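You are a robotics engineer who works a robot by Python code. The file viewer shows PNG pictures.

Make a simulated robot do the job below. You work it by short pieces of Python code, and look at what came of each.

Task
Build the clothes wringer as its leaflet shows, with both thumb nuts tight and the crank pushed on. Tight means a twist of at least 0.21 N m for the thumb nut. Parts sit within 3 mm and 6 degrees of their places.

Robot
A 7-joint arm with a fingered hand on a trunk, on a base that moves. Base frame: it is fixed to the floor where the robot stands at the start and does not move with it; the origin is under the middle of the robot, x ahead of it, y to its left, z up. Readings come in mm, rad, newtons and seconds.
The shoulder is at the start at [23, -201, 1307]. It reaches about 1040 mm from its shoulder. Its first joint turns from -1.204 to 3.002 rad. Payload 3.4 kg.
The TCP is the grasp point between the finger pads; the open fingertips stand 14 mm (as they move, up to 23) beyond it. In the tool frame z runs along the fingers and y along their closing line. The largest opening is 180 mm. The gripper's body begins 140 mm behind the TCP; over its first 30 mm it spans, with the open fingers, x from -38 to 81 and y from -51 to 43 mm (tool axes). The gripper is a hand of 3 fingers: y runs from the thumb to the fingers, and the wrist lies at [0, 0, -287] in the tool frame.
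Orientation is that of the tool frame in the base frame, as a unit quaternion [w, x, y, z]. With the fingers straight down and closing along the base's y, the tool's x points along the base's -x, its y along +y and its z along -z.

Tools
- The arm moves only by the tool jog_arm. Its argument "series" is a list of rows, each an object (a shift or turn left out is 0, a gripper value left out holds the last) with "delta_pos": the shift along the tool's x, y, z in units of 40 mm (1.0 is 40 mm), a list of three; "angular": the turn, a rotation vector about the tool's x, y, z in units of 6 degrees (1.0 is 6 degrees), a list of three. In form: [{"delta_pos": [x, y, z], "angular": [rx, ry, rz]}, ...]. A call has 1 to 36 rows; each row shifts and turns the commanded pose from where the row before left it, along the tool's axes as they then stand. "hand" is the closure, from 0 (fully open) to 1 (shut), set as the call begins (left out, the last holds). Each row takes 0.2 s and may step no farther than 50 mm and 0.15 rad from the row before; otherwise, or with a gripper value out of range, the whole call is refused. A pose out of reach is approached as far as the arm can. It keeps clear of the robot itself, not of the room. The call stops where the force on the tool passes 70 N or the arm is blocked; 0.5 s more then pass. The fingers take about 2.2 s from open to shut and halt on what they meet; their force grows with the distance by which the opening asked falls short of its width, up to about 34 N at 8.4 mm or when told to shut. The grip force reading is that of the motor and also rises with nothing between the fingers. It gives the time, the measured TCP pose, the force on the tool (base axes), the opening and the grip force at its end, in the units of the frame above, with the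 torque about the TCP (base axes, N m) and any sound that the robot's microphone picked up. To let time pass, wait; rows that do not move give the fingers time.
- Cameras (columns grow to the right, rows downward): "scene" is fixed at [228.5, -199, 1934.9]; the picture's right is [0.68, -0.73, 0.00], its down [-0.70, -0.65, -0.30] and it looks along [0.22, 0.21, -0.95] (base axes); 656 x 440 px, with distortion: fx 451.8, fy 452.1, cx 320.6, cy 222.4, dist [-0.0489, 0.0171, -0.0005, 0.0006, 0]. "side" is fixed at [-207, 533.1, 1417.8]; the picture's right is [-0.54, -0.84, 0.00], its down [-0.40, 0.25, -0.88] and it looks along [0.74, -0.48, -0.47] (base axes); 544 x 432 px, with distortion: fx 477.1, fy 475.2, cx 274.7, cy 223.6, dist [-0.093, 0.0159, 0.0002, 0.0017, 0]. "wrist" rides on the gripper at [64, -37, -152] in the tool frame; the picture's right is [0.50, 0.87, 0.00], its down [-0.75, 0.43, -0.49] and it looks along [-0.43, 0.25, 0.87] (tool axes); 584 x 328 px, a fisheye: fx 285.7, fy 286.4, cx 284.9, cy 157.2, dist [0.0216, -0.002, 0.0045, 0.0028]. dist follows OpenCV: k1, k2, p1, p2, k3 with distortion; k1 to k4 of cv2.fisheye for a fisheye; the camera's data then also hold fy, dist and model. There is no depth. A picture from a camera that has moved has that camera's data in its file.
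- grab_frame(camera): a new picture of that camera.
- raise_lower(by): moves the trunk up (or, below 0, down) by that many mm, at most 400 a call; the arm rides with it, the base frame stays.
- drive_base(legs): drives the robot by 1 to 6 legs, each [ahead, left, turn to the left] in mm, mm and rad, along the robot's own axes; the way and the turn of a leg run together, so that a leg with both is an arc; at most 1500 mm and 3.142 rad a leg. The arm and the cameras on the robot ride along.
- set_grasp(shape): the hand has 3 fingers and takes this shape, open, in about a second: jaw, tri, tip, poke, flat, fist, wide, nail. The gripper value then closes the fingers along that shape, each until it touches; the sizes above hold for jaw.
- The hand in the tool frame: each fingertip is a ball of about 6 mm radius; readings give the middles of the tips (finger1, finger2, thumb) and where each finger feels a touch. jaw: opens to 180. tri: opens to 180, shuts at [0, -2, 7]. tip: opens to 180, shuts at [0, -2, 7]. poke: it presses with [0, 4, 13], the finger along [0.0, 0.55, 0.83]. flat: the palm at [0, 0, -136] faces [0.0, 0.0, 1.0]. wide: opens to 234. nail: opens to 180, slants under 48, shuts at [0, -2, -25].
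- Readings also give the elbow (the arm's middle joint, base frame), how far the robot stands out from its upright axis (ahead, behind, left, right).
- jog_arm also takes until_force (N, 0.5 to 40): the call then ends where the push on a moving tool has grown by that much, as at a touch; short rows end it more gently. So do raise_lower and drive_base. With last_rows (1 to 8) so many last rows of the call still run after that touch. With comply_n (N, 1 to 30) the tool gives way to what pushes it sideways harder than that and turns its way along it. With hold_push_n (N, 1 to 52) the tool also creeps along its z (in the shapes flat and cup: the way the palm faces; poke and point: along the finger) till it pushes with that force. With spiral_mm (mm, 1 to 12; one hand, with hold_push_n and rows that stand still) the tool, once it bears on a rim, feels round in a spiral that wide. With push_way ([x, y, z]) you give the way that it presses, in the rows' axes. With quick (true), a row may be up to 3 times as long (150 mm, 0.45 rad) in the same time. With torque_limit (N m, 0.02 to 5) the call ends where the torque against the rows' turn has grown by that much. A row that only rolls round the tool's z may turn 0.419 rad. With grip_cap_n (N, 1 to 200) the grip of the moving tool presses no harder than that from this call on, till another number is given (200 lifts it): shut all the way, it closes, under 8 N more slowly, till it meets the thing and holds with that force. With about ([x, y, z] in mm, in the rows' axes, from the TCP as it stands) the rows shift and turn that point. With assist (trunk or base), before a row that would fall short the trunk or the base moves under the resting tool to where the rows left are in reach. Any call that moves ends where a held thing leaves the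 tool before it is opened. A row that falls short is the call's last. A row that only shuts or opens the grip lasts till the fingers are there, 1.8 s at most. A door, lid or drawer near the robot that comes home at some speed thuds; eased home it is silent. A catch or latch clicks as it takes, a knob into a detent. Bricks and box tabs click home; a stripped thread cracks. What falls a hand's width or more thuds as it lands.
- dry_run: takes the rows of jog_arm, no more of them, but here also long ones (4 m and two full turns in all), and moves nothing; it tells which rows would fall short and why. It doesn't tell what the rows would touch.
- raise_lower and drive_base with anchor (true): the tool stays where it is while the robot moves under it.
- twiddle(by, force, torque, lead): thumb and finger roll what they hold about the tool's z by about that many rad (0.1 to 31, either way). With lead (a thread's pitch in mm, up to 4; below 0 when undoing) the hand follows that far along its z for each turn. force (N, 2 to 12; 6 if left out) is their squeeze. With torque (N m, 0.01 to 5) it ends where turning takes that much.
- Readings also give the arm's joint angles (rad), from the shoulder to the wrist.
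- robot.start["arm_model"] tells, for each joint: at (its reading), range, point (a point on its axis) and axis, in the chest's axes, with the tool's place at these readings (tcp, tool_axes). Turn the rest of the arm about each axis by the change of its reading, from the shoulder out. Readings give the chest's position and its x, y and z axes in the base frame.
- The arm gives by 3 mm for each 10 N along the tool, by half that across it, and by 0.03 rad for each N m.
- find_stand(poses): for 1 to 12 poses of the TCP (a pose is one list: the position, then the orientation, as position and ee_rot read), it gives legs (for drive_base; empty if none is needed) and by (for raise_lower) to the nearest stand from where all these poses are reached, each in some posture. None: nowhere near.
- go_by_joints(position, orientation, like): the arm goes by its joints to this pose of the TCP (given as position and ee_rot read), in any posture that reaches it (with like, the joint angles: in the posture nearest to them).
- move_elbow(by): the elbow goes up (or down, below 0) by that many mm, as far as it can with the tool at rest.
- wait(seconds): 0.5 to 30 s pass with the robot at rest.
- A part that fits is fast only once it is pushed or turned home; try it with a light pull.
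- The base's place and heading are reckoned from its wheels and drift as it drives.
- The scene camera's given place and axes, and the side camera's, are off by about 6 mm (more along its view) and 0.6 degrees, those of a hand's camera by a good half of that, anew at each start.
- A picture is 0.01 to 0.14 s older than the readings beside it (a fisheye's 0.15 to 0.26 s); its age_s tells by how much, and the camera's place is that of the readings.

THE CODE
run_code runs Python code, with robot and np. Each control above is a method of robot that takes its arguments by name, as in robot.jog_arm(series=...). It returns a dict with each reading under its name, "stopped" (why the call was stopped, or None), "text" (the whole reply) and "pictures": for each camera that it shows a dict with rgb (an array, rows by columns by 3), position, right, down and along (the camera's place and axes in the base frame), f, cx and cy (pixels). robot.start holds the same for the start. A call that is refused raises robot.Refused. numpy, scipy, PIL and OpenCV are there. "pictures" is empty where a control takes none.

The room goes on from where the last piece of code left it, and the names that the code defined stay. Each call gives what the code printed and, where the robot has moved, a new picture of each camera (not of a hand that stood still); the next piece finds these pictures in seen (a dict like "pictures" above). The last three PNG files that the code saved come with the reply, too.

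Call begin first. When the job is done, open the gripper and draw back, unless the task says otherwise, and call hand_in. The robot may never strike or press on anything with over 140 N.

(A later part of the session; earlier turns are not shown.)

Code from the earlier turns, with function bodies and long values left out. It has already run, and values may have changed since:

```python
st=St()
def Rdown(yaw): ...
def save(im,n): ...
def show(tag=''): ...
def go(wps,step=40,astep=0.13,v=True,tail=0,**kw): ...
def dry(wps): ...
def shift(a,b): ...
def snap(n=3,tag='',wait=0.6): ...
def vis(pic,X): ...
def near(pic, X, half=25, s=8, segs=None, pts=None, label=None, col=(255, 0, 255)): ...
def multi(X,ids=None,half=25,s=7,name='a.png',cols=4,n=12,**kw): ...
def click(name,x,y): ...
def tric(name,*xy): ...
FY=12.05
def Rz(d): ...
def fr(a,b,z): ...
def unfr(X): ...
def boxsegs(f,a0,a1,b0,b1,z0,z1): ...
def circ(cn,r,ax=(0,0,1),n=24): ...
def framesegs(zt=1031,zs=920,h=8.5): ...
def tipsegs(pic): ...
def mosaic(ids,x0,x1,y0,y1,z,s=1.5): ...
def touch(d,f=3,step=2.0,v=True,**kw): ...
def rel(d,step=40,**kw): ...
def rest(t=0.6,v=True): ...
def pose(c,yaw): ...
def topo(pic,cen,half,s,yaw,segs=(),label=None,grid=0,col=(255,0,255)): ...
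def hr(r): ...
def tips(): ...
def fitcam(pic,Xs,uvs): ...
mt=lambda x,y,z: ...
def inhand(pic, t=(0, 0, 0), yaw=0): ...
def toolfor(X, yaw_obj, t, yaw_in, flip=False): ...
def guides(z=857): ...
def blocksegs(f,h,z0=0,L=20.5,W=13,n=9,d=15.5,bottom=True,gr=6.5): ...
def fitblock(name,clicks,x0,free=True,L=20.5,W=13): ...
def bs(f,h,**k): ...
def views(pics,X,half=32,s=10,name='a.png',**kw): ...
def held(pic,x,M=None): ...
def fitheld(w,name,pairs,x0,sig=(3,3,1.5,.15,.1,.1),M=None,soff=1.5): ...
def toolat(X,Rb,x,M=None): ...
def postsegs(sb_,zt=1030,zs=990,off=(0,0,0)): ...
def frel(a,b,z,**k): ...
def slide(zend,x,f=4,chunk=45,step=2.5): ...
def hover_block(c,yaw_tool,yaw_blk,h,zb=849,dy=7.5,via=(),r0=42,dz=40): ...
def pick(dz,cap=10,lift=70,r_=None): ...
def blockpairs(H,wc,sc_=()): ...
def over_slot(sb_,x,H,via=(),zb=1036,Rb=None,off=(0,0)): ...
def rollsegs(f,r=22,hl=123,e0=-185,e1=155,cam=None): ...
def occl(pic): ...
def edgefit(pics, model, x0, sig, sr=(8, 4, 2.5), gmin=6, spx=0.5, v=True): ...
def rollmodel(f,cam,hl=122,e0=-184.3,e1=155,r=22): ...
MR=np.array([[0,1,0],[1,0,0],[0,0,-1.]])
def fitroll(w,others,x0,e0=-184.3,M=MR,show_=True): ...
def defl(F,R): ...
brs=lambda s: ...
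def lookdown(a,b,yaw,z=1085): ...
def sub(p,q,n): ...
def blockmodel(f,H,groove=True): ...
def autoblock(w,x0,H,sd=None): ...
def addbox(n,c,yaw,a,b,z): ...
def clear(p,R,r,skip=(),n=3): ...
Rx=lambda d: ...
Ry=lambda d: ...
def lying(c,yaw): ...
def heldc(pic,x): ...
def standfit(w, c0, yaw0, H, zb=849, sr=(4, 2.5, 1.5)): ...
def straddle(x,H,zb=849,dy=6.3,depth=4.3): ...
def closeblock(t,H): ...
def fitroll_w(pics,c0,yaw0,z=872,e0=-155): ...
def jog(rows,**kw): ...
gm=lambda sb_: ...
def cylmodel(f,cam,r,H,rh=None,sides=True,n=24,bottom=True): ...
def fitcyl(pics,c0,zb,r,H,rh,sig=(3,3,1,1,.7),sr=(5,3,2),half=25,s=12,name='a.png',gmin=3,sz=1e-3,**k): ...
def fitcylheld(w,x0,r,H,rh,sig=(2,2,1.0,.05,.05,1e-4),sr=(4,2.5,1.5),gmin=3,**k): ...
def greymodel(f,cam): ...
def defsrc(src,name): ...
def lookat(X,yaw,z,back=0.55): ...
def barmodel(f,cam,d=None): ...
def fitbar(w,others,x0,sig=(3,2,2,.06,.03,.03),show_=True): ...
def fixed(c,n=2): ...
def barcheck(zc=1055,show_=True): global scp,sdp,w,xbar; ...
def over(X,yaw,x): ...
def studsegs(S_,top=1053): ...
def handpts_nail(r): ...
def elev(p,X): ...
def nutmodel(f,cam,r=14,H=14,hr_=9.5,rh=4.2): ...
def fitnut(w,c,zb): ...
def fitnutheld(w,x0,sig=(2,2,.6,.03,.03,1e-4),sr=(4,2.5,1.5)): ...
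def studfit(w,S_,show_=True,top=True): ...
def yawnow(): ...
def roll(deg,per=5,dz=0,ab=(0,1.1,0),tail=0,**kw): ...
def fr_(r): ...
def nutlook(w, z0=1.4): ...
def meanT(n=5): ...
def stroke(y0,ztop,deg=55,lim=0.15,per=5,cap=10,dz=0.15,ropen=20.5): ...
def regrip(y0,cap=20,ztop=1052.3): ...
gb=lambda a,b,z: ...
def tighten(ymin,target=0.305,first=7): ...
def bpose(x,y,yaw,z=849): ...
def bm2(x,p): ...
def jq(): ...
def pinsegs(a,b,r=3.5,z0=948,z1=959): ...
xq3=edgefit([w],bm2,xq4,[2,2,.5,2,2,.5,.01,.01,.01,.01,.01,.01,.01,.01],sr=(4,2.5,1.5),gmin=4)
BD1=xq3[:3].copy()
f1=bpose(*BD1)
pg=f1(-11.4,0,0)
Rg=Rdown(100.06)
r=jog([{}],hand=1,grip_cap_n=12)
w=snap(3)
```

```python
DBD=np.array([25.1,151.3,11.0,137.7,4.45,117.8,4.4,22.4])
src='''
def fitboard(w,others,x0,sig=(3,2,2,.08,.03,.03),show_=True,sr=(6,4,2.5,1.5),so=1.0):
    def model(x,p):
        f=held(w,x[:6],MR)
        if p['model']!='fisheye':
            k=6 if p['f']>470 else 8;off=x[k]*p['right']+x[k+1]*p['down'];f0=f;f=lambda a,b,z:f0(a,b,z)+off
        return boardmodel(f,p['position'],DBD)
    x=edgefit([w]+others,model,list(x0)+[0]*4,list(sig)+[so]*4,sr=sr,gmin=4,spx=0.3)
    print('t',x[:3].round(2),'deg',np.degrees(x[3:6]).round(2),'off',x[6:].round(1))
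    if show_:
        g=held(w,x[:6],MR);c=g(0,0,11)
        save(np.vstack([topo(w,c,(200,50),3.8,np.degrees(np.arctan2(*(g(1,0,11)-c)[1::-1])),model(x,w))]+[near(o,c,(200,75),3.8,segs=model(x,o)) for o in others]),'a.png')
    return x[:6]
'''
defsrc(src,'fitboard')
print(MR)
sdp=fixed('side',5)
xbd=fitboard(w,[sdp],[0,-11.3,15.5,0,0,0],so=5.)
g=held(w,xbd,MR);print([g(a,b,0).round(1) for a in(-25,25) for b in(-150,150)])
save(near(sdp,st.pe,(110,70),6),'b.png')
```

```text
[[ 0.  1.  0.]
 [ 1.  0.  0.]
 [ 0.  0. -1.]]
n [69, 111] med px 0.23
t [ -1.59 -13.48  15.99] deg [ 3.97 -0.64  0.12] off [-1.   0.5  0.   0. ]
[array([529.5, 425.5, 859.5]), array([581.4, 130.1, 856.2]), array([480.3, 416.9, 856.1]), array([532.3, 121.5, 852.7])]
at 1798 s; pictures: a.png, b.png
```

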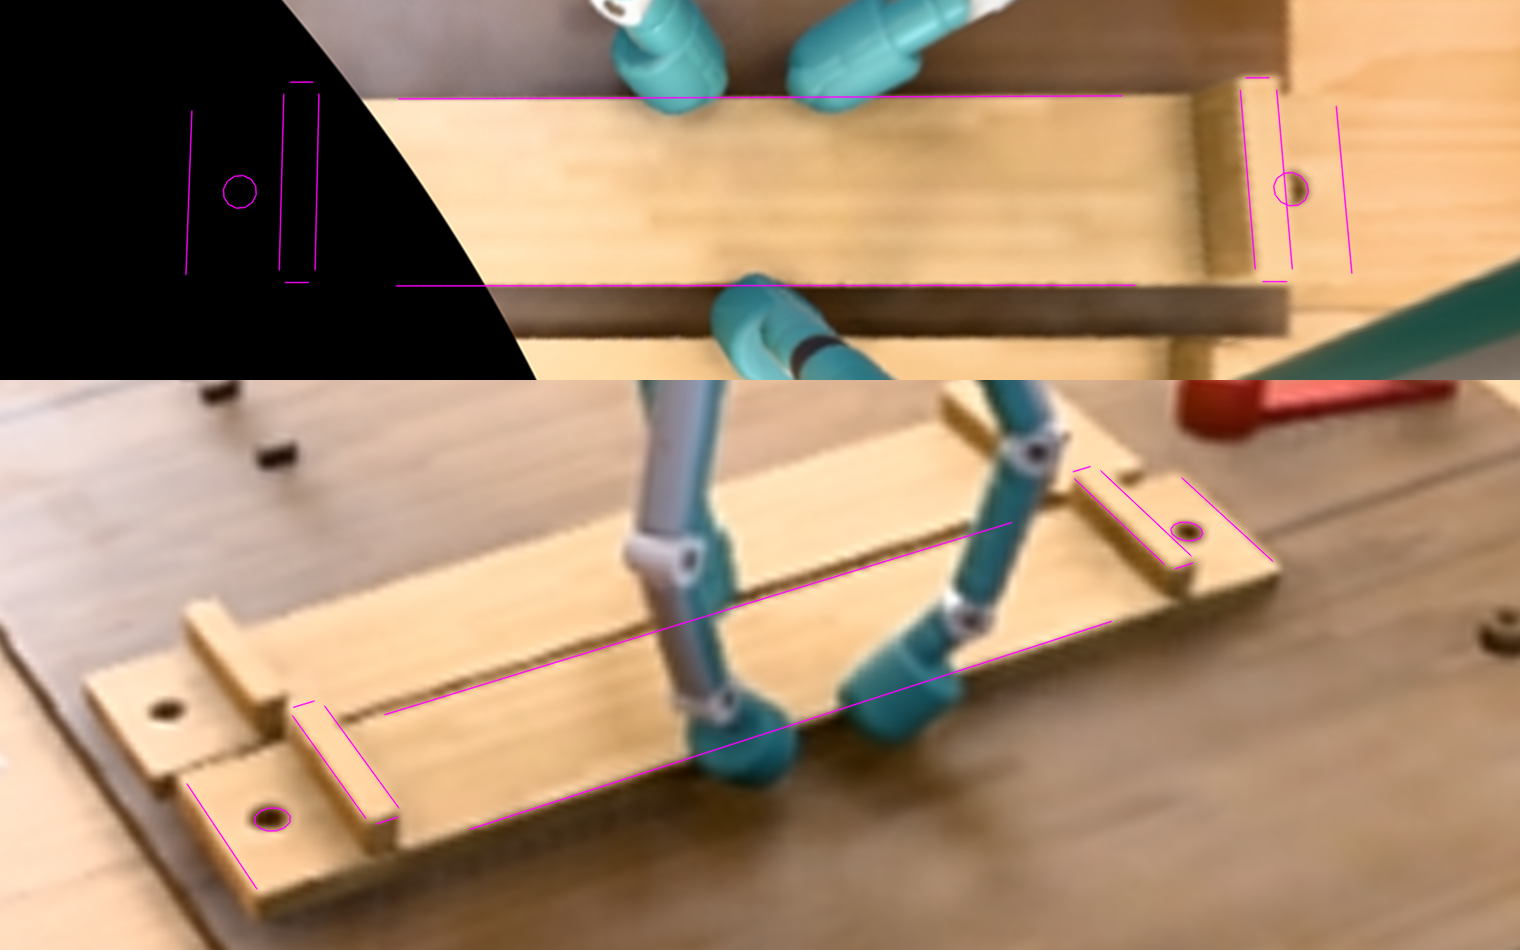

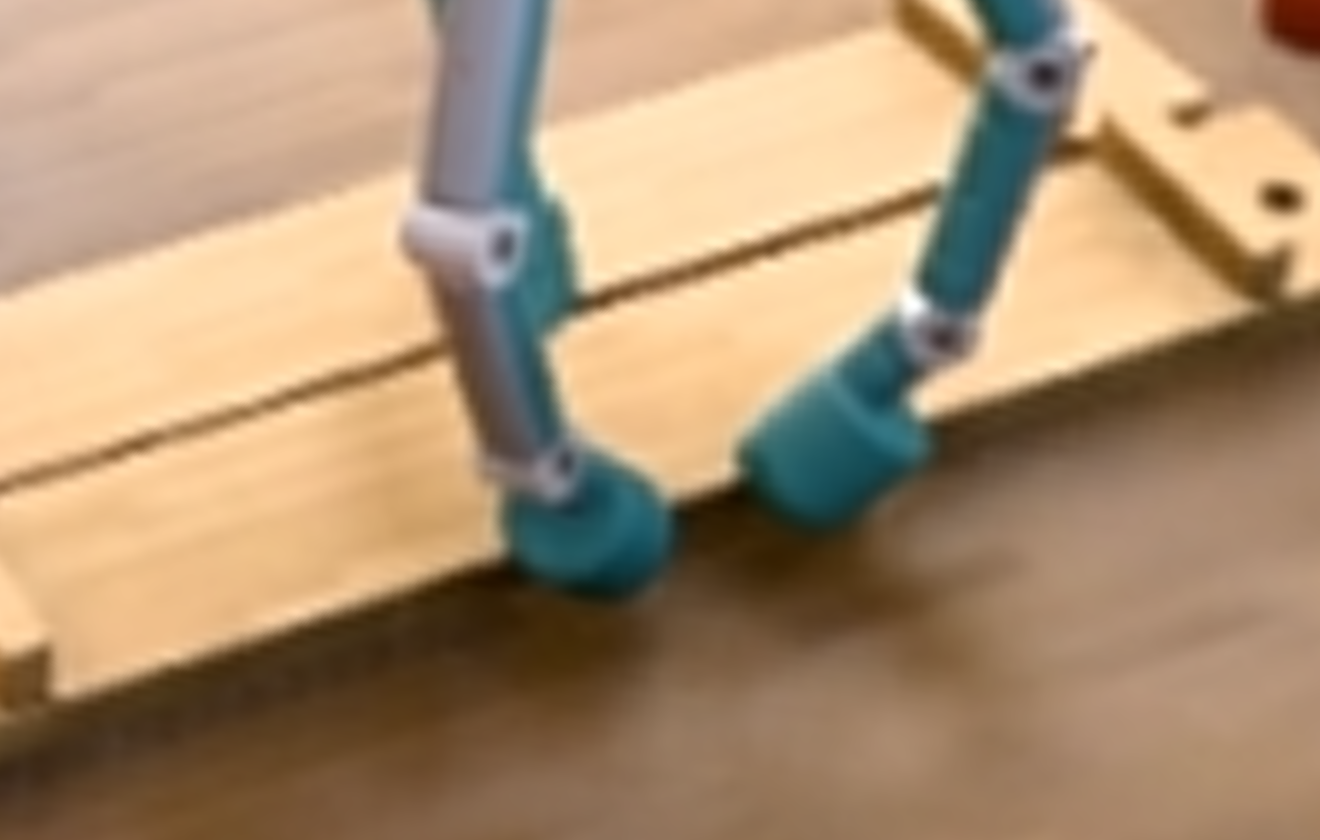

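```python
r=touch([0,0,-7],2.5,1.0); tips()
jog([{}],hand=hr(43)); tips(); show()
rel([0,0,865.2-st.pe[2]],step=1)
w=snap(3)
xq3=edgefit([w],bm2,xq3,[2,2,1,2,2,1,.01,.01,.01,.01,.01,.01,.01,.01],sr=(4,2.5,1.5),gmin=4); print(xq3.round(2))
f1=bpose(*xq3[:3]); print(Rz(xq3[2]).T@(st.pe-f1(0,0,0)))
```

```text
touch t 1800.3 est [517.6 269.1 866.3] read [517.3, 268.7, 866.3] F [-0.5, 0.4, -0.1] T [-0.07, 0.0, -0.03] w 54.9 ff 12.2 STOP:stopped in row 7: the force on the tool changed by as much as was asked; the commanded pose now lies on the row's line, as far along as the tool got
    > touch: [[14.4, 11.9, 11.6], [-15.3, 10.8, 10.9], [-0.1, -37.8, 6.8]]
   tips [[14.2, 14.6, 5.1], [-14.5, 15.3, 3.8], [0.1, -41.4, 7.6]] touch [[14.4, 11.9, 11.6], [-15.3, 10.8, 10.9], [-0.1, -37.8, 6.8]] w 54.9 ff 12.2
   tips [[36.8, 22.0, 6.8], [-36.7, 22.3, 7.3], [-0.4, -48.6, 7.3]] touch [None, None, [-0.4, -54.3, 8.8]] w 79.3 ff 0.0
 t 1801.7 est [517.6 269.1 866.3] read [517.4, 268.6, 866.5] F [-0.4, 0.4, 0.3] T [0.02, -0.03, -0.01] w 79.3 ff 0.0 
    > touch: [-, -, [-0.4, -54.3, 8.8]]
 t 1802.4 est [517.9 269.4 865.7] read [518.5, 270.0, 866.1] F [-1.0, -0.4, 0.9] T [0.0, -0.05, 0.03] w 79.2 ff 0.0 
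    > touch: [-, -, [1.0, -55.2, 7.9]]
n [131] med px 0.25
[530.52 272.45   9.87 597.03 284.     9.84  25.16 151.46  11.06 137.56   4.47 117.74   4.46  22.46]
[-12.943  -0.807  16.656]
at 1803 s; pictures: scene, wrist, side
```

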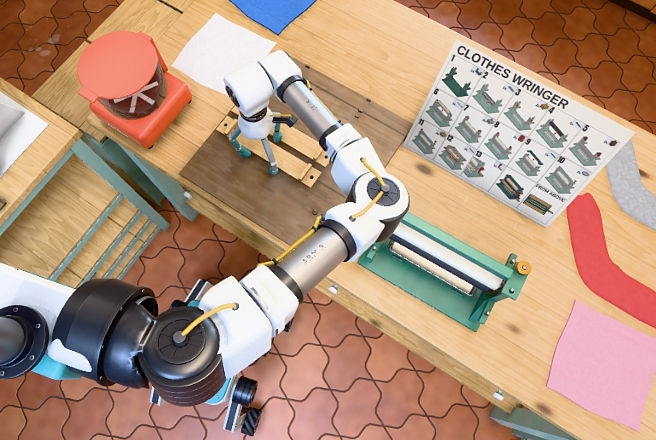

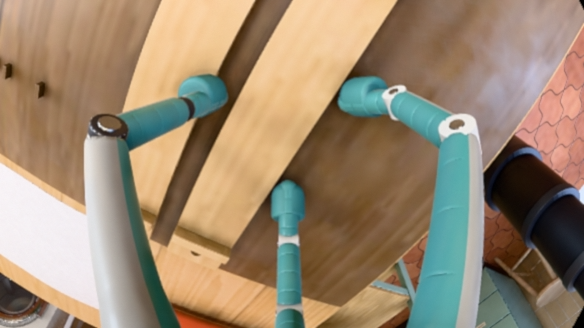

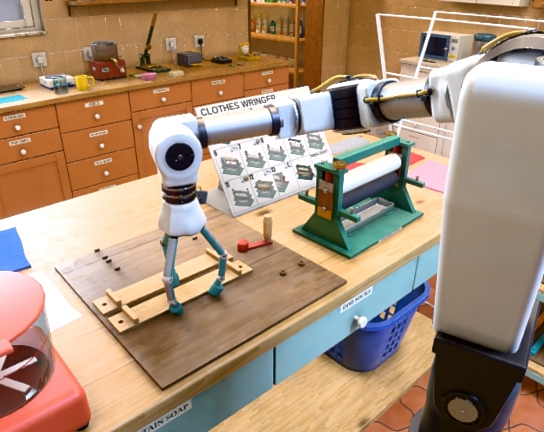

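```python
pg=f1(-11.0,0,0)
go([(np.array([pg[0]-1.0,pg[1],864.4]),Rdown(99.9))],step=1,v=False) if False else None
r=jog([{}],hand=hr(42.5),grip_cap_n=10); tips(); show()
go([(np.array([pg[0],pg[1],864.2]),Rdown(99.9))],step=1); tips()
r=jog([{}],hand=hr(39),grip_cap_n=10); tips(); rest(1.0); tips()
```

```text
tips [[36.8, 22.0, 6.8], [-36.7, 22.3, 7.3], [0.2, -49.6, 8.0]] touch [None, None, [3.6, -56.3, 8.1]] w 79.4 ff 0.0
 t 1803.2 est [517.9 269.4 865.7] read [518.4, 270.0, 865.8] F [-0.2, 0.2, -0.4] T [-0.01, -0.01, -0.04] w 79.4 ff 0.0 
    > touch: [-, -, [3.6, -56.3, 8.1]]
 t 1804.2 est [519.9 270.9 864.2] read [520.3, 271.7, 864.1] F [-0.6, -0.5, 0.4] T [-0.02, -0.02, 0.01] w 79.4 ff 0.2 
    > touch: [-, -, [4.3, -56.9, 5.8]]
   tips [[36.8, 22.0, 6.8], [-36.7, 22.3, 7.3], [0.6, -49.3, 6.7]] touch [None, None, [4.3, -56.9, 5.8]] w 79.4 ff 0.2
   tips [[27.5, 17.5, 6.4], [-28.0, 17.0, 6.9], [-0.2, -42.1, 7.4]] touch [[27.1, 12.5, 6.6], [-27.7, 12.7, 6.1], [-0.1, -38.0, 7.0]] w 63.7 ff 2.3
rest t 1806.5 est [519.9 270.9 864.2] read [520.4, 271.9, 864.1] F [0.9, 0.7, -0.2] T [-0.03, -0.03, 0.0] w 64.3 ff 2.8 
    > touch: [[28.6, 13.1, 6.9], [-30.7, 12.4, 6.6], [-0.2, -36.9, 7.2]]
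   tips [[28.4, 17.6, 7.7], [-31.6, 18.2, 7.2], [-0.2, -42.1, 7.4]] touch [[28.6, 13.1, 6.9], [-30.7, 12.4, 6.6], [-0.2, -36.9, 7.2]] w 64.3 ff 2.8
at 1806 s; pictures: scene, wrist, side
```

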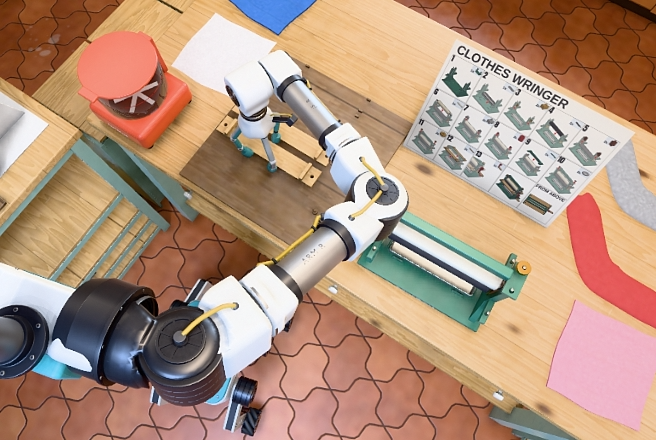

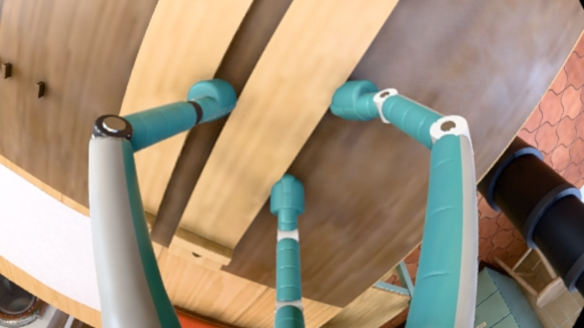

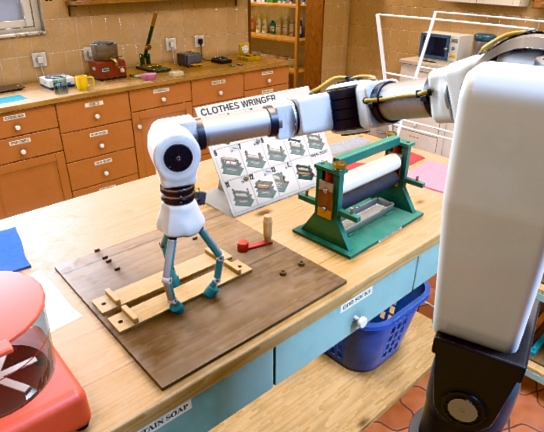

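```python
r=jog([{}],hand=hr(36.5),grip_cap_n=5); tips(); rest(1.0); tips(); rest(2.0); tips()
```

```text
tips [[27.1, 17.6, 7.5], [-28.2, 18.5, 6.8], [0.3, -41.0, 6.9]] touch [[27.1, 13.1, 7.1], [-27.5, 13.9, 7.5], [0.1, -36.6, 6.6]] w 62.3 ff 4.4
rest t 1808.3 est [519.9 270.9 864.2] read [520.2, 271.9, 864.0] F [-0.5, 0.2, 0.0] T [-0.02, -0.02, -0.01] w 62.5 ff 5.0 
    > touch: [[28.0, 13.5, 6.8], [-29.0, 12.7, 6.5], [0.0, -37.1, 7.0]]
   tips [[27.8, 17.2, 7.3], [-29.3, 16.6, 7.3], [0.3, -41.0, 6.9]] touch [[28.0, 13.5, 6.8], [-29.0, 12.7, 6.5], [0.0, -37.1, 7.0]] w 62.5 ff 5.0
rest t 1810.3 est [519.9 270.9 864.2] read [520.2, 271.9, 864.0] F [-0.3, -0.4, 0.5] T [0.0, -0.05, -0.03] w 62.5 ff 4.4 
    > touch: [[28.0, 13.3, 7.5], [-29.1, 13.2, 6.8], [1.0, -37.6, 7.1]]
   tips [[27.8, 17.2, 7.3], [-29.3, 16.6, 7.3], [0.3, -41.0, 6.9]] touch [[28.0, 13.3, 7.5], [-29.1, 13.2, 6.8], [1.0, -37.6, 7.1]] w 62.5 ff 4.4
at 1810 s; pictures: scene, wrist, side
```

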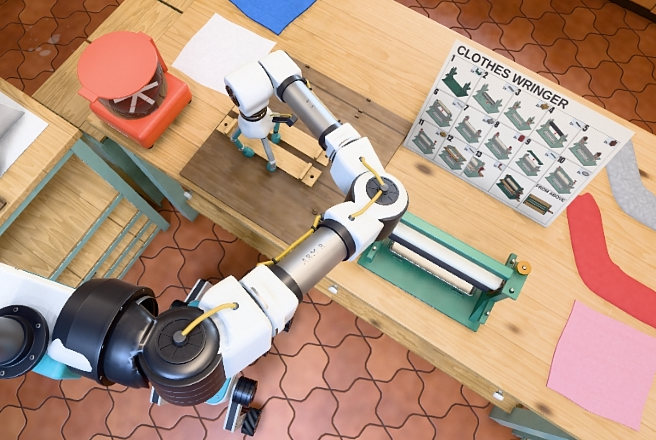

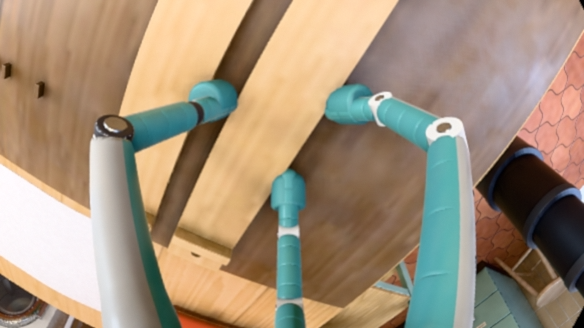

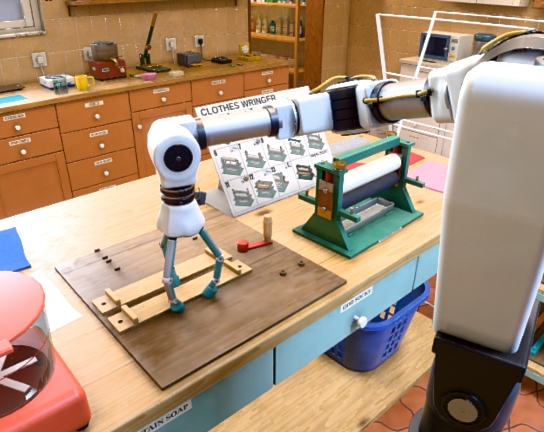

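```python
rel([0,0,12],step=2); tips()
w=snap(3); sdp=fixed('side',5)
xbd=fitboard(w,[sdp],[0,-12,15.2,0,0,0],so=3.,show_=False)
rest(5.0); tips()
w=snap(3); sdp=fixed('side',5)
xbd=fitboard(w,[sdp],xbd,so=3.)
g=held(w,xbd,MR);print([g(a,b,0).round(1) for a in(-25,25) for b in(-150,150)])
```

```text
t 1812.1 est [519.9 270.9 876. ] read [519.9, 271.1, 875.6] F [0.6, 0.3, -0.8] T [-0.01, -0.02, -0.01] w 62.2 ff 4.8 
    > touch: [[27.7, 12.3, 6.6], [-29.0, 12.1, 6.9], [0.4, -38.3, 7.2]]
   tips [[27.8, 17.2, 7.3], [-29.3, 16.6, 7.3], [-1.0, -42.4, 6.5]] touch [[27.7, 12.3, 6.6], [-29.0, 12.1, 6.9], [0.4, -38.3, 7.2]] w 62.2 ff 4.8
n [70, 109] med px 0.2
t [ -1.46 -12.54  16.12] deg [-0.51  0.72  0.16] off [-0.3 -1.7  0.   0. ]
rest t 1817.7 est [519.9 270.9 876. ] read [519.9, 271.0, 875.7] F [0.4, -0.3, -0.3] T [-0.01, 0.05, 0.0] w 62.2 ff 5.0 
    > touch: [[28.1, 13.6, 6.8], [-29.0, 12.2, 7.5], [-0.7, -38.1, 6.9]]
   tips [[27.8, 17.2, 7.3], [-29.3, 16.6, 7.3], [-1.0, -42.4, 6.5]] touch [[28.1, 13.6, 6.8], [-29.0, 12.2, 7.5], [-0.7, -38.1, 6.9]] w 62.2 ff 5.0
n [71, 109] med px 0.04
t [ -1.32 -12.56  16.01] deg [-0.45  0.7   0.17] off [-0.4 -1.5  0.   0. ]
[array([531.3, 426.4, 858. ]), array([582. , 130.8, 861.6]), array([482. , 418. , 858.3]), array([532.7, 122.3, 862. ])]
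at 1818 s; pictures: scene, wrist, side, a.png
```

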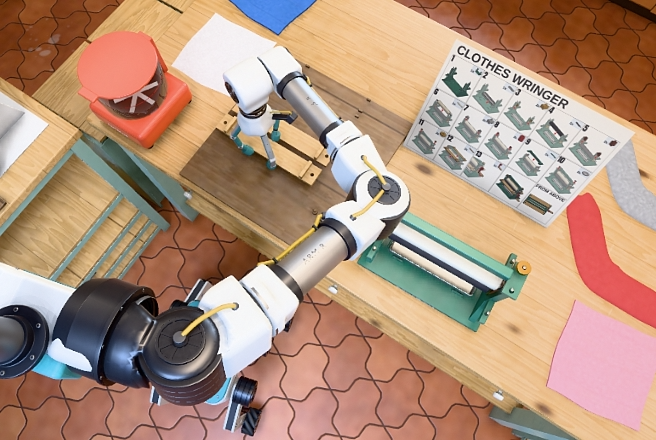

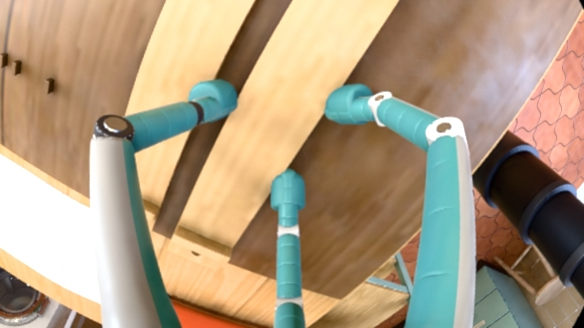

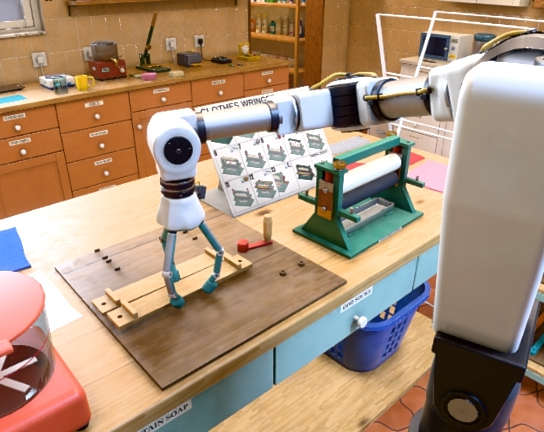

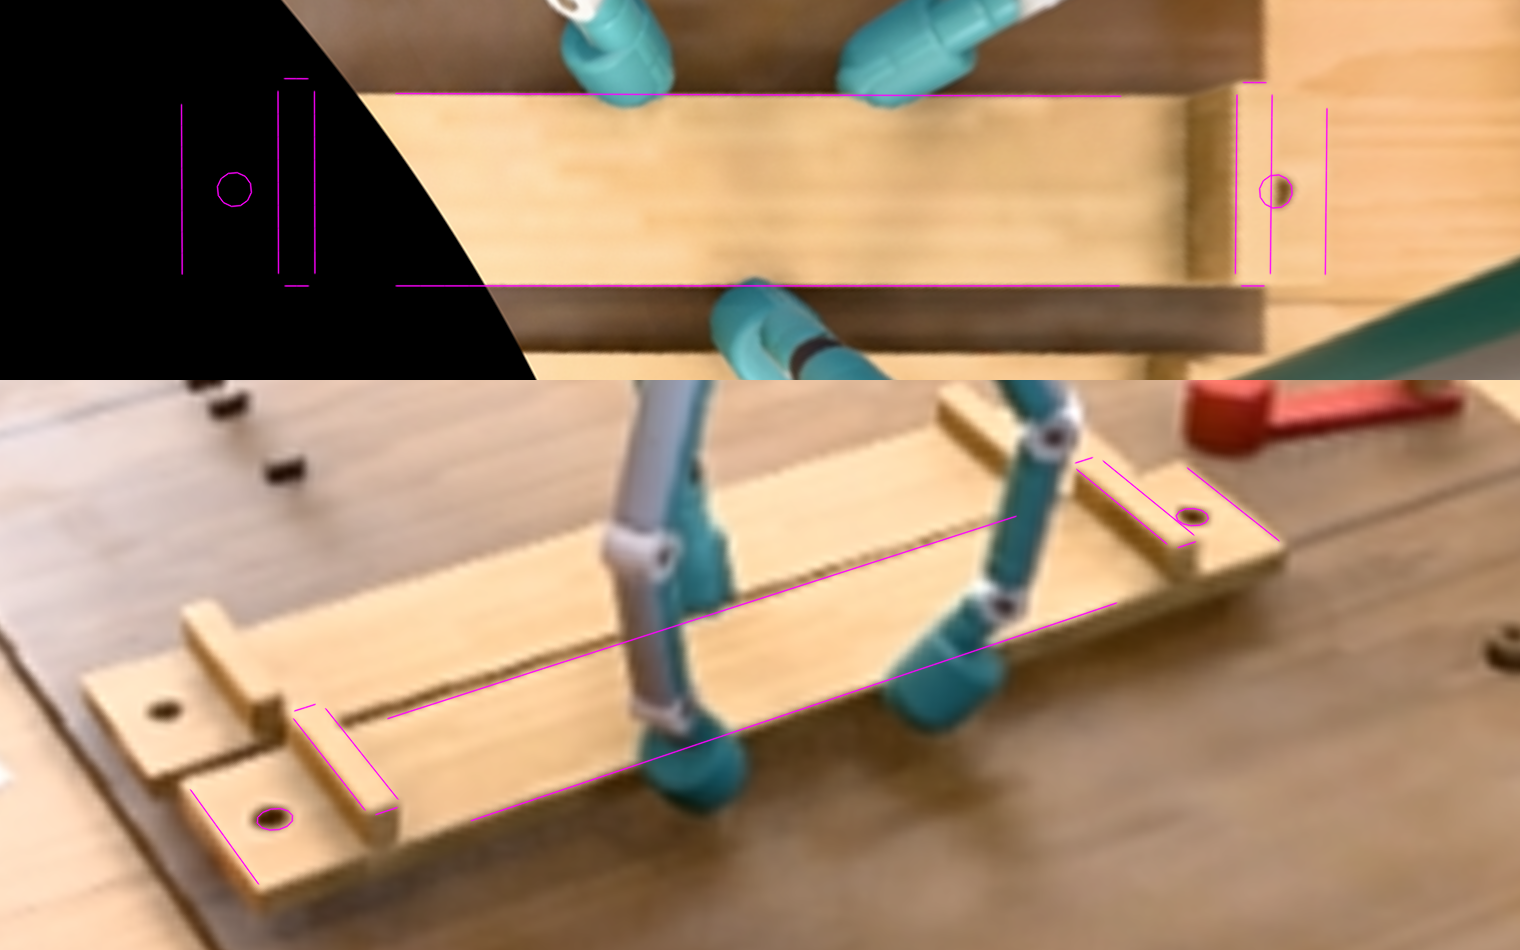

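```python
RbR=Rz(FY+180)
def bat(a,b,z,Rb,tilt=0): return toolat(fr(a,b,z),Rb@Ry(tilt),xbd,MR)
print(unfr(st.pe))
wps=[(st.pe+[0,0,85],st.Re),bat(70,420,965,RbR),bat(115,300,980,RbR),bat(115,0,980,RbR),bat(92,-0.3,980,RbR)]
print(dry(wps))
for k in range(len(wps)): print(clear(*wps[k],38))
go(wps[:2],step=15); tips(); jq()
```

```text
[ 36.408 506.494 876.004]
every row is in reach
fingertips at the last pose, as now bent (base frame): [[657.0, -248.0, 989.0], [645.0, -192.0, 990.0], [709.0, -208.0, 990.0]]
[(99.0, 'mat', 0), (104.7, 'table', 0), (180.9, 'proc', 49)]
[(118.3, 'mat', 0), (124.0, 'table', 0), (134.3, 'handle', 0)]
[(56.0, 'handle', 0), (84.3, 'barL', 19), (93.5, 'stud11', 19)]
[(49.5, 'bar', 18), (51.0, 'rollers', 36), (64.3, 'barR', 19)]
[(27.4, 'bar', 17), (28.4, 'rollers', 35), (57.7, 'barR', 18)]
 t 1821.4 est [559.1 189.4 980.9] read [559.2, 189.5, 981.1] F [0.1, 0.2, -1.6] T [0.0, 0.05, 0.0] w 62.2 ff 4.9 
    > touch: [[27.6, 12.9, 7.4], [-29.8, 12.3, 7.2], [0.4, -38.4, 6.9]]
   tips [[27.8, 17.2, 7.3], [-29.3, 16.6, 7.3], [-1.0, -42.4, 6.5]] touch [[27.6, 12.9, 7.4], [-29.8, 12.3, 7.2], [0.4, -38.4, 6.9]] w 62.2 ff 4.9
   q [ 1.36  0.79 -1.33  1.65 -1.73  1.65  1.06] elbow [483.9, -157.5, 1243.9] chest z 1300.7
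at 1821 s; pictures: scene, wrist, side
```

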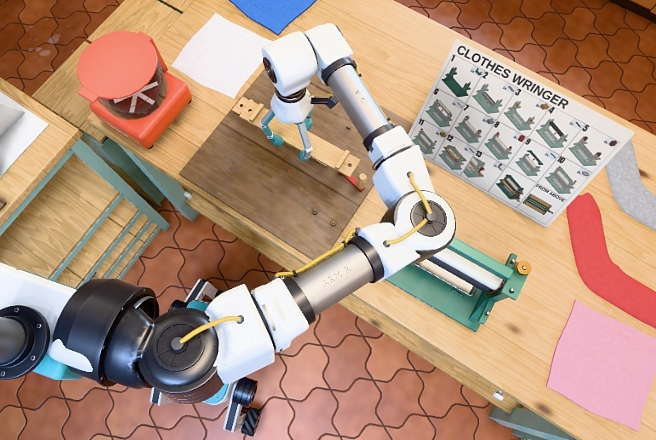

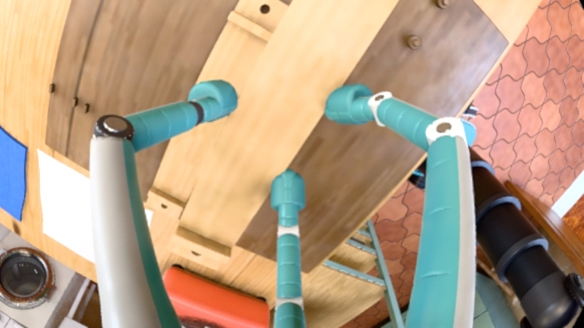

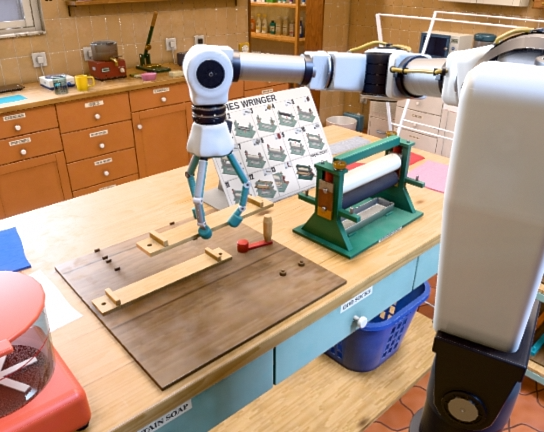

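```python
go(wps[2:],step=15,until_force=5); tips(); jq()
w=snap(4); sdp=fixed('side',5); scp=fixed('scene',5)
xbd=fitboard(w,[sdp,scp],xbd,sig=(2,1,1,.03,.02,.02),sr=(4,2.5,1.5))
g=held(w,xbd,MR);print([unfr(g(0,b,0)).round(1) for b in(-138,138)])
```

```text
t 1840.0 est [ 668.3 -216.2  996.1] read [668.2, -215.4, 996.0] F [0.7, 0.3, -1.4] T [0.02, -0.01, 0.02] w 62.2 ff 5.2 
    > touch: [[28.1, 13.2, 7.0], [-28.5, 12.7, 7.4], [-0.3, -38.8, 7.7]]
   tips [[27.8, 17.2, 7.3], [-29.3, 16.6, 7.3], [-1.0, -42.4, 6.5]] touch [[28.1, 13.2, 7.0], [-28.5, 12.7, 7.4], [-0.3, -38.8, 7.7]] w 62.2 ff 5.2
   q [ 1.28  1.47 -1.26  1.4  -1.6   1.57  0.15] elbow [340.6, -369.9, 1288.0] chest z 1300.1
n [73, 79, 104] med px 0.26
t [  0.12 -11.83  14.62] deg [-1.88  0.78  0.36] off [-0.3 -0.  -0.9 -0.1]
[array([ 92.1, 137.2, 981.3]), array([  91.5, -138.8,  981.8])]
at 1841 s; pictures: scene, wrist, side, a.png
```

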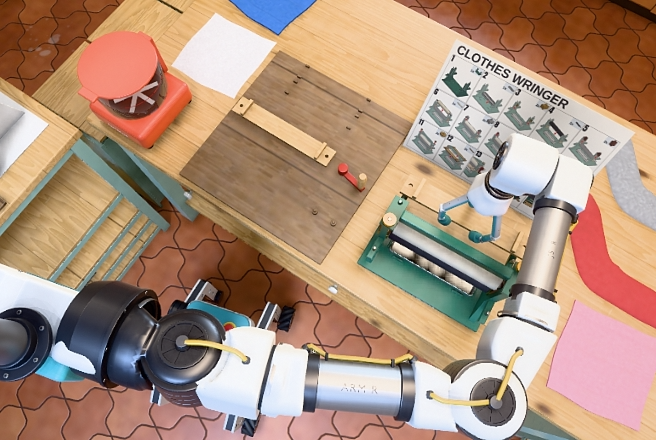

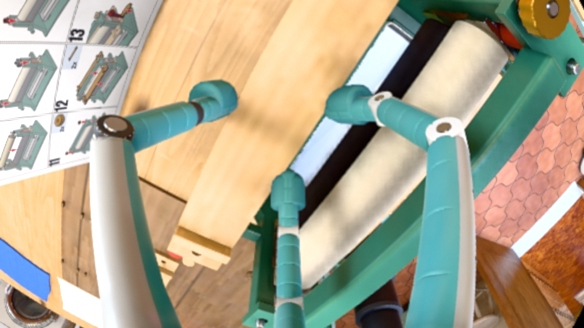

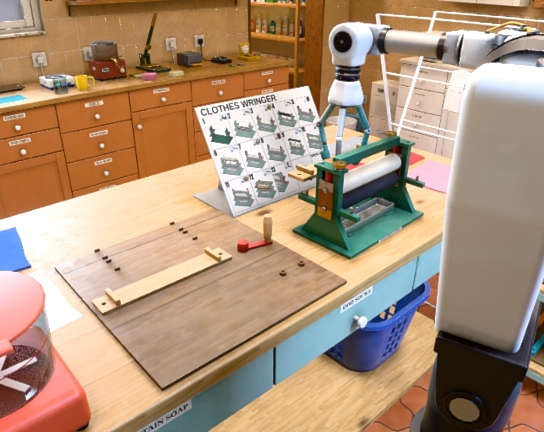

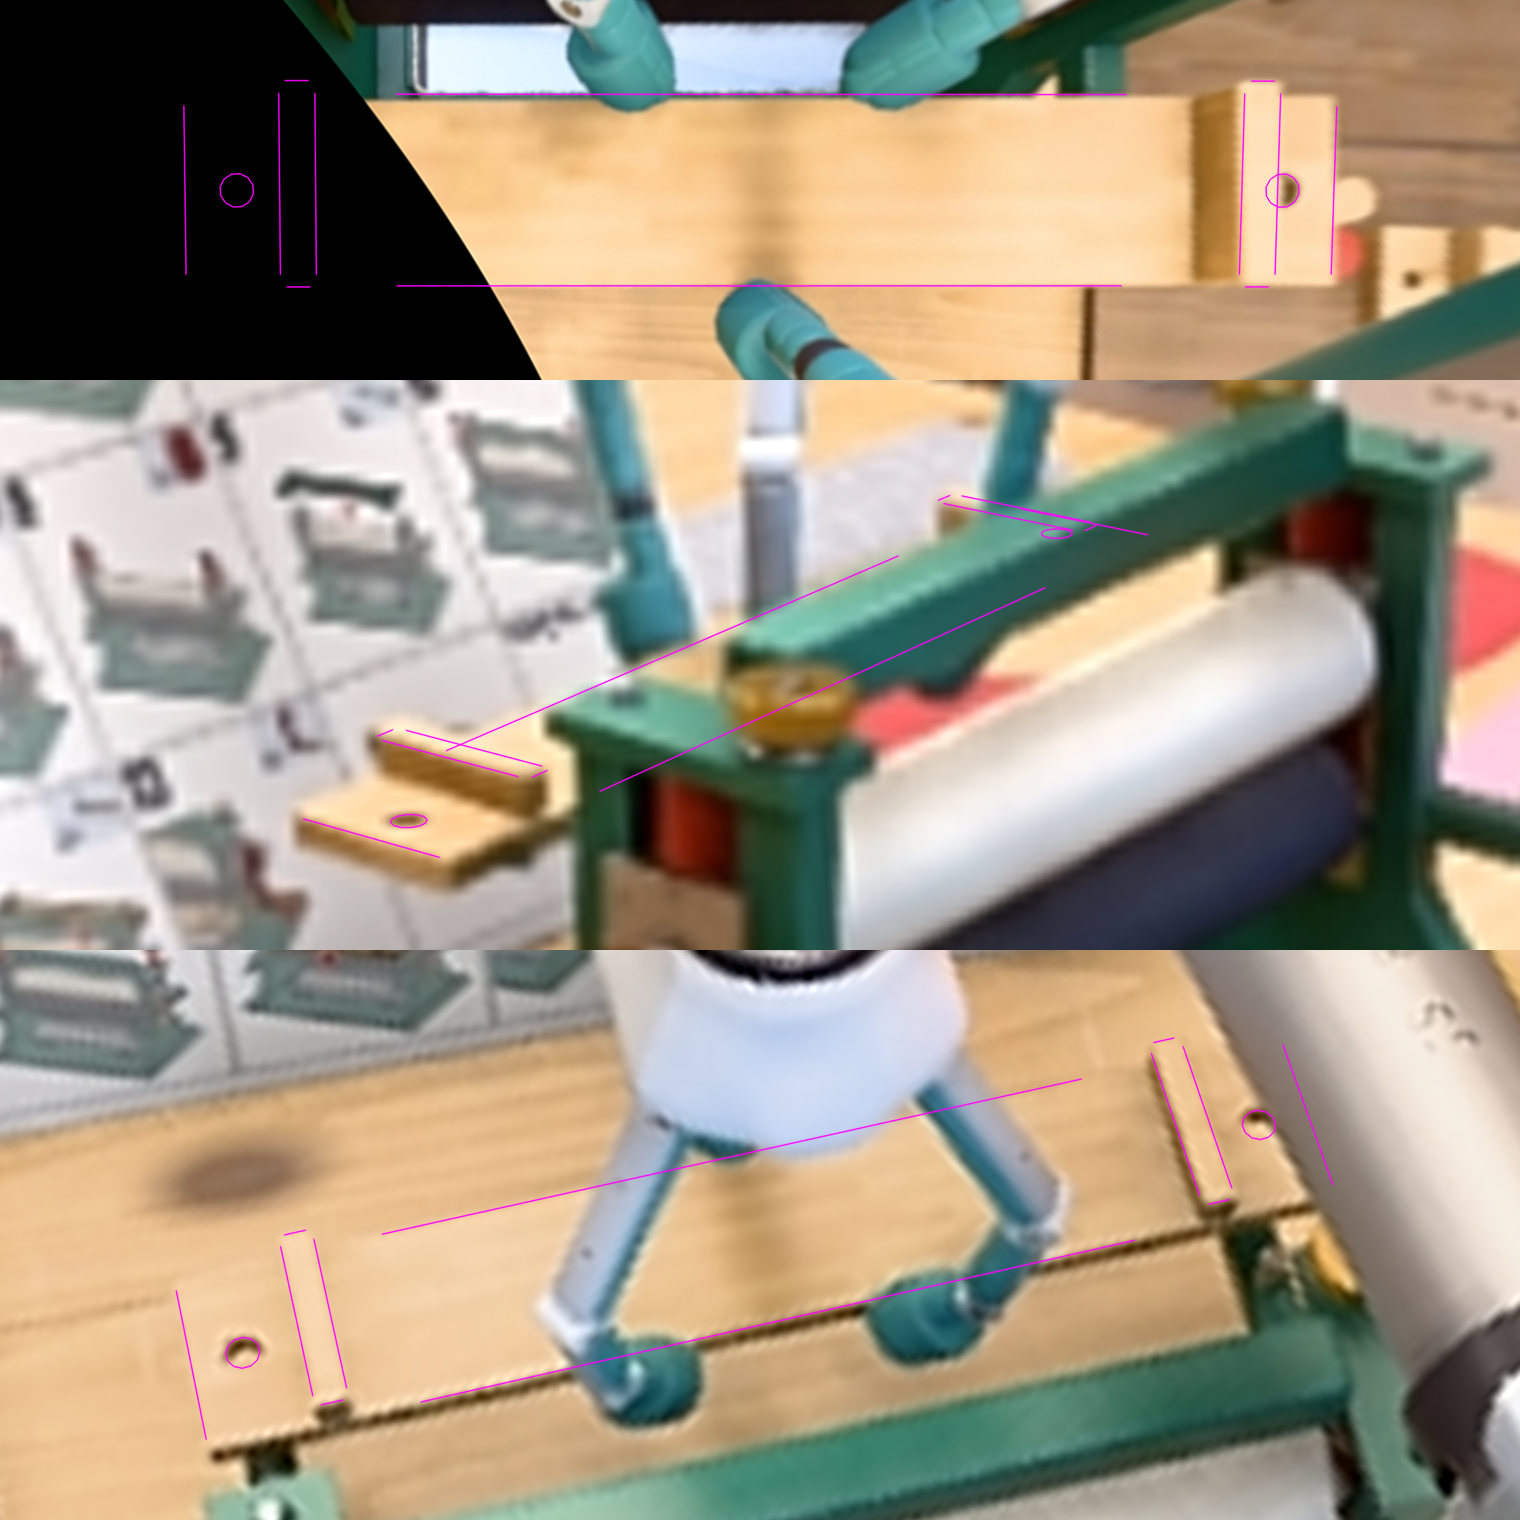

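```python
p_,R_=bat(66,-0.3,969,RbR,-3); print(R_[:,2], clear(p_,R_,36), clear(*bat(66,-0.3,947.5,RbR,-3),36))
go([bat(80,-0.3,972,RbR,-3),(p_,R_)],step=3,until_force=3); tips()
src='''
def boardcheck(a,sig=(1.5,1,1.5,.02,.015,.015),fit=True,zc=965):
    global w,sdp,scp,xbd
    w=snap(4);sdp=fixed('side',6);scp=fixed('scene',6)
    if fit: xbd=fitboard(w,[sdp,scp],xbd,sig=sig,sr=(3,2,1.5),show_=False,so=0.6)
    g=held(w,xbd,MR)
    print('holes',[unfr(g(0,b,0)).round(1) for b in(-138,138)],'edges',[unfr(g(a_,0,0)).round(1) for a_ in(-25,25)])
    ims=[];wl_=1 if yawnow()<190 else -1
    for p_,sb_ in((sdp,1),(scp,1),(w,wl_),(sdp,-1),(scp,-1)):
        X=fr(a,sb_*138,zc);ps_=pinsegs(a,sb_*138-0.3,3.9,946.5,960.5)
        im=near(p_,X,34,7.4,segs=ps_,col=(0,255,255));im2=near(p_,X,34,7.4,segs=boardmodel(g,p_['position'],DBD));im0=near(p_,X,34,7.4)
        msk=(np.abs(im2.astype(int)-im0).sum(2)>0);im[msk]=im2[msk];ims.append(im)
    sheet(ims,3,'a.png')
'''
defsrc(src,'boardcheck')
boardcheck(66)
```

```text
[-0.022  0.009 -1.   ] [(2.7, 'bar', 48), (3.3, 'rollers', 37), (54.1, 'barR', 19)] [(-1.6, 'rollers', 42), (0.2, 'bar', 49), (50.0, 'barR', 19)]
 t 1843.4 est [ 642.4 -221.3  984.4] read [641.1, -221.7, 985.0] F [-0.2, -0.1, -0.9] T [-0.02, -0.01, 0.01] w 62.2 ff 5.2 
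    > touch: [[27.9, 12.2, 7.1], [-29.4, 11.6, 6.9], [-0.5, -38.1, 7.1]]
   tips [[27.8, 17.2, 7.3], [-29.3, 16.6, 7.3], [-1.0, -42.4, 6.5]] touch [[27.9, 12.2, 7.1], [-29.4, 11.6, 6.9], [-0.5, -38.1, 7.1]] w 62.2 ff 5.2
n [79, 75, 101] med px 0.25
t [ -0.11 -12.54  15.95] deg [-0.56  0.31  0.05] off [-0.2 -0.7  0.6  0.1]
holes [array([ 65.1, 137.9, 969.2]), array([  66.3, -138.1,  967.3])] edges [array([ 90.7,   0. , 967.5]), array([ 40.7,  -0.2, 969. ])]
at 1844 s; pictures: scene, wrist, side, a.png
```

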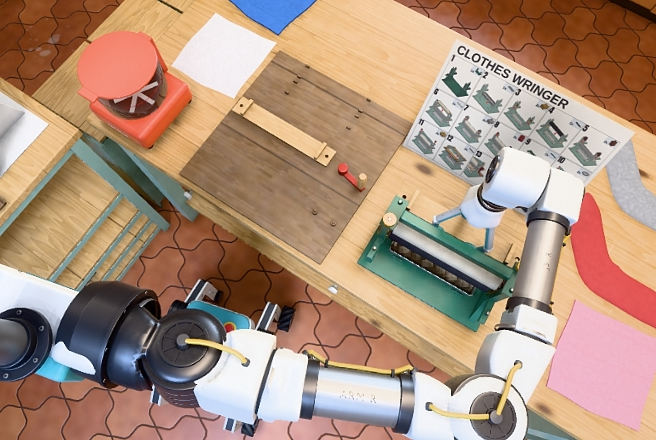

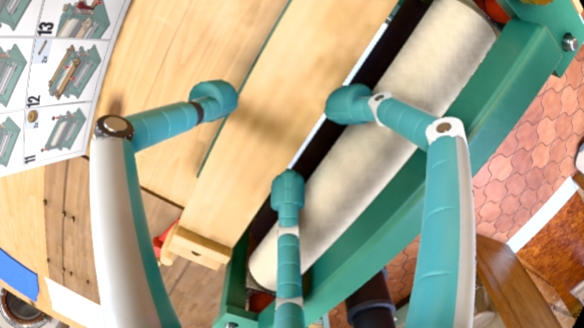

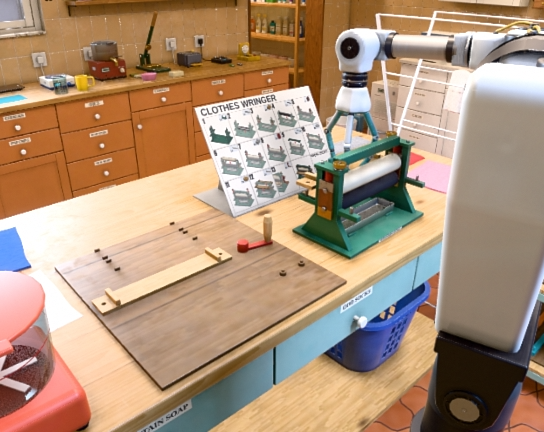

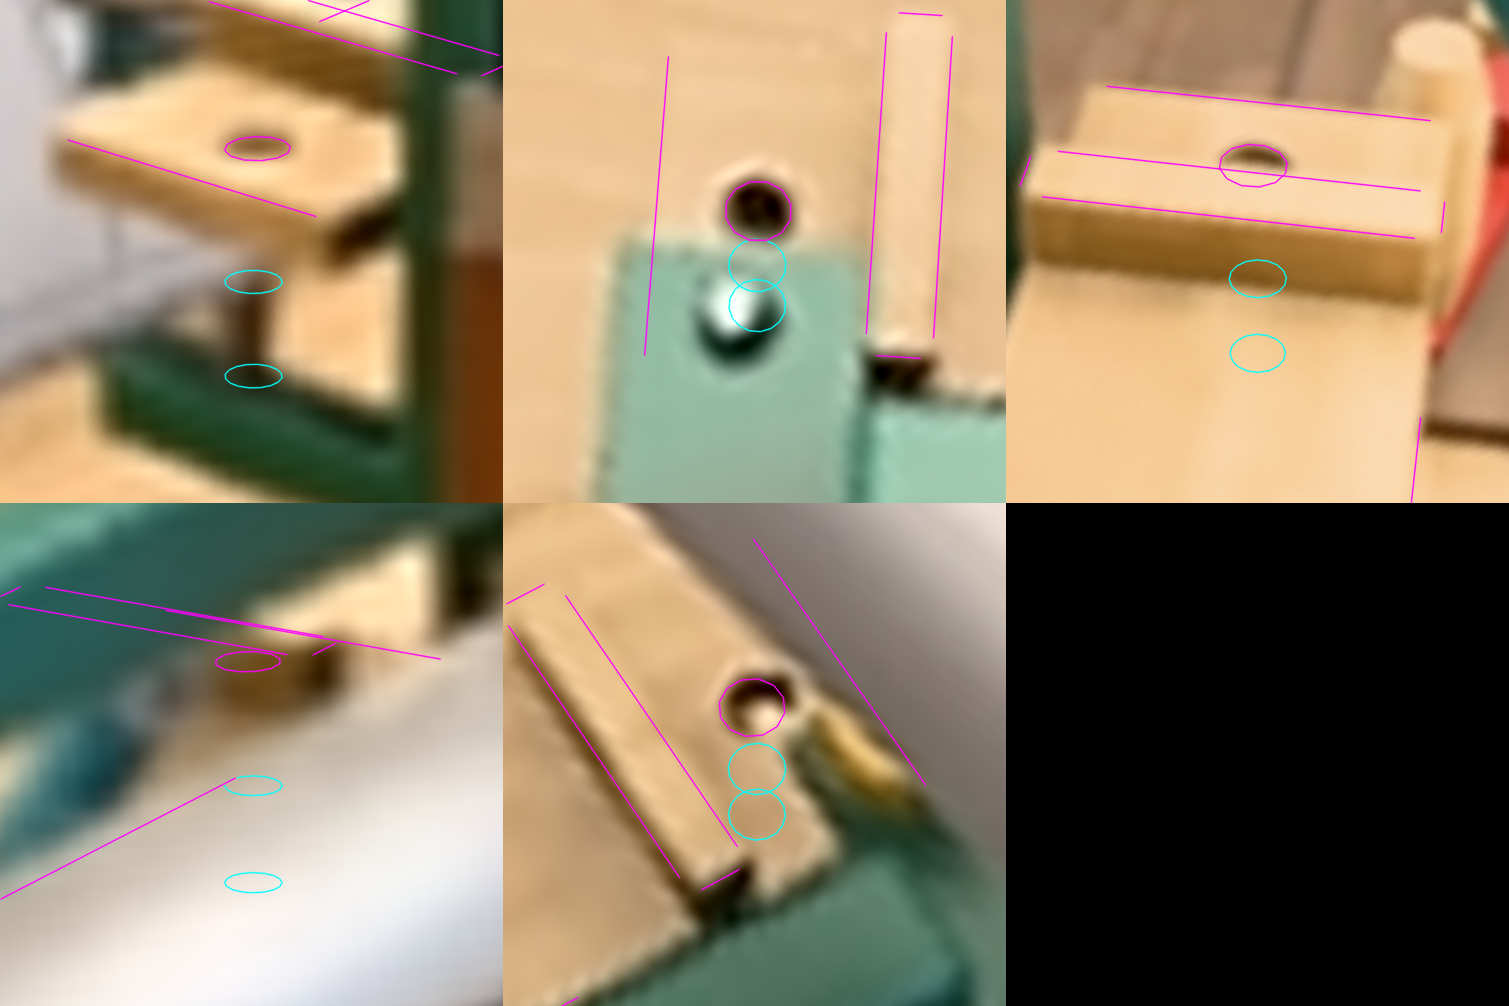

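```python
xbd[0]=-0.4; xbd[4]=np.radians(0.45)
p_,R_=bat(66.2,-0.2,964.5,RbR,-3.0); print(R_[:,2], clear(p_,R_,35), clear(*bat(66,-0.3,947.5,RbR,-3),35))
go([(p_,R_)],step=2,until_force=3); tips()
boardcheck(66,sig=(1,.5,1,.01,.01,.005))
```

```text
[-0.043 -0.001 -0.999] [(3.6, 'rollers', 7), (3.7, 'bar', 18), (54.1, 'barR', 19)] [(-0.0, 'rollers', 12), (2.2, 'bar', 49), (50.6, 'barR', 19)]
 t 1844.8 est [ 643.3 -221.8  980.8] read [643.4, -222.8, 980.4] F [-1.3, -0.3, -0.8] T [0.0, 0.01, -0.02] w 62.2 ff 4.2 
    > touch: [[28.3, 11.9, 7.3], [-29.1, 11.3, 6.7], [-0.6, -38.1, 7.6]]
   tips [[27.8, 17.2, 7.3], [-29.3, 16.6, 7.3], [-1.0, -42.4, 6.5]] touch [[28.3, 11.9, 7.3], [-29.1, 11.3, 6.7], [-0.6, -38.1, 7.6]] w 62.2 ff 4.2
n [77, 83, 104] med px 0.26
t [  0.47 -12.56  16.38] deg [-0.27 -0.1   0.12] off [-0.2 -0.7  0.6 -1.2]
holes [array([ 66.4, 136.6, 965.2]), array([  65.8, -139.4,  962.5])] edges [array([ 91.1,  -1.5, 962.7]), array([ 41.1,  -1.4, 965.1])]
at 1845 s; pictures: scene, wrist, side, a.png
```

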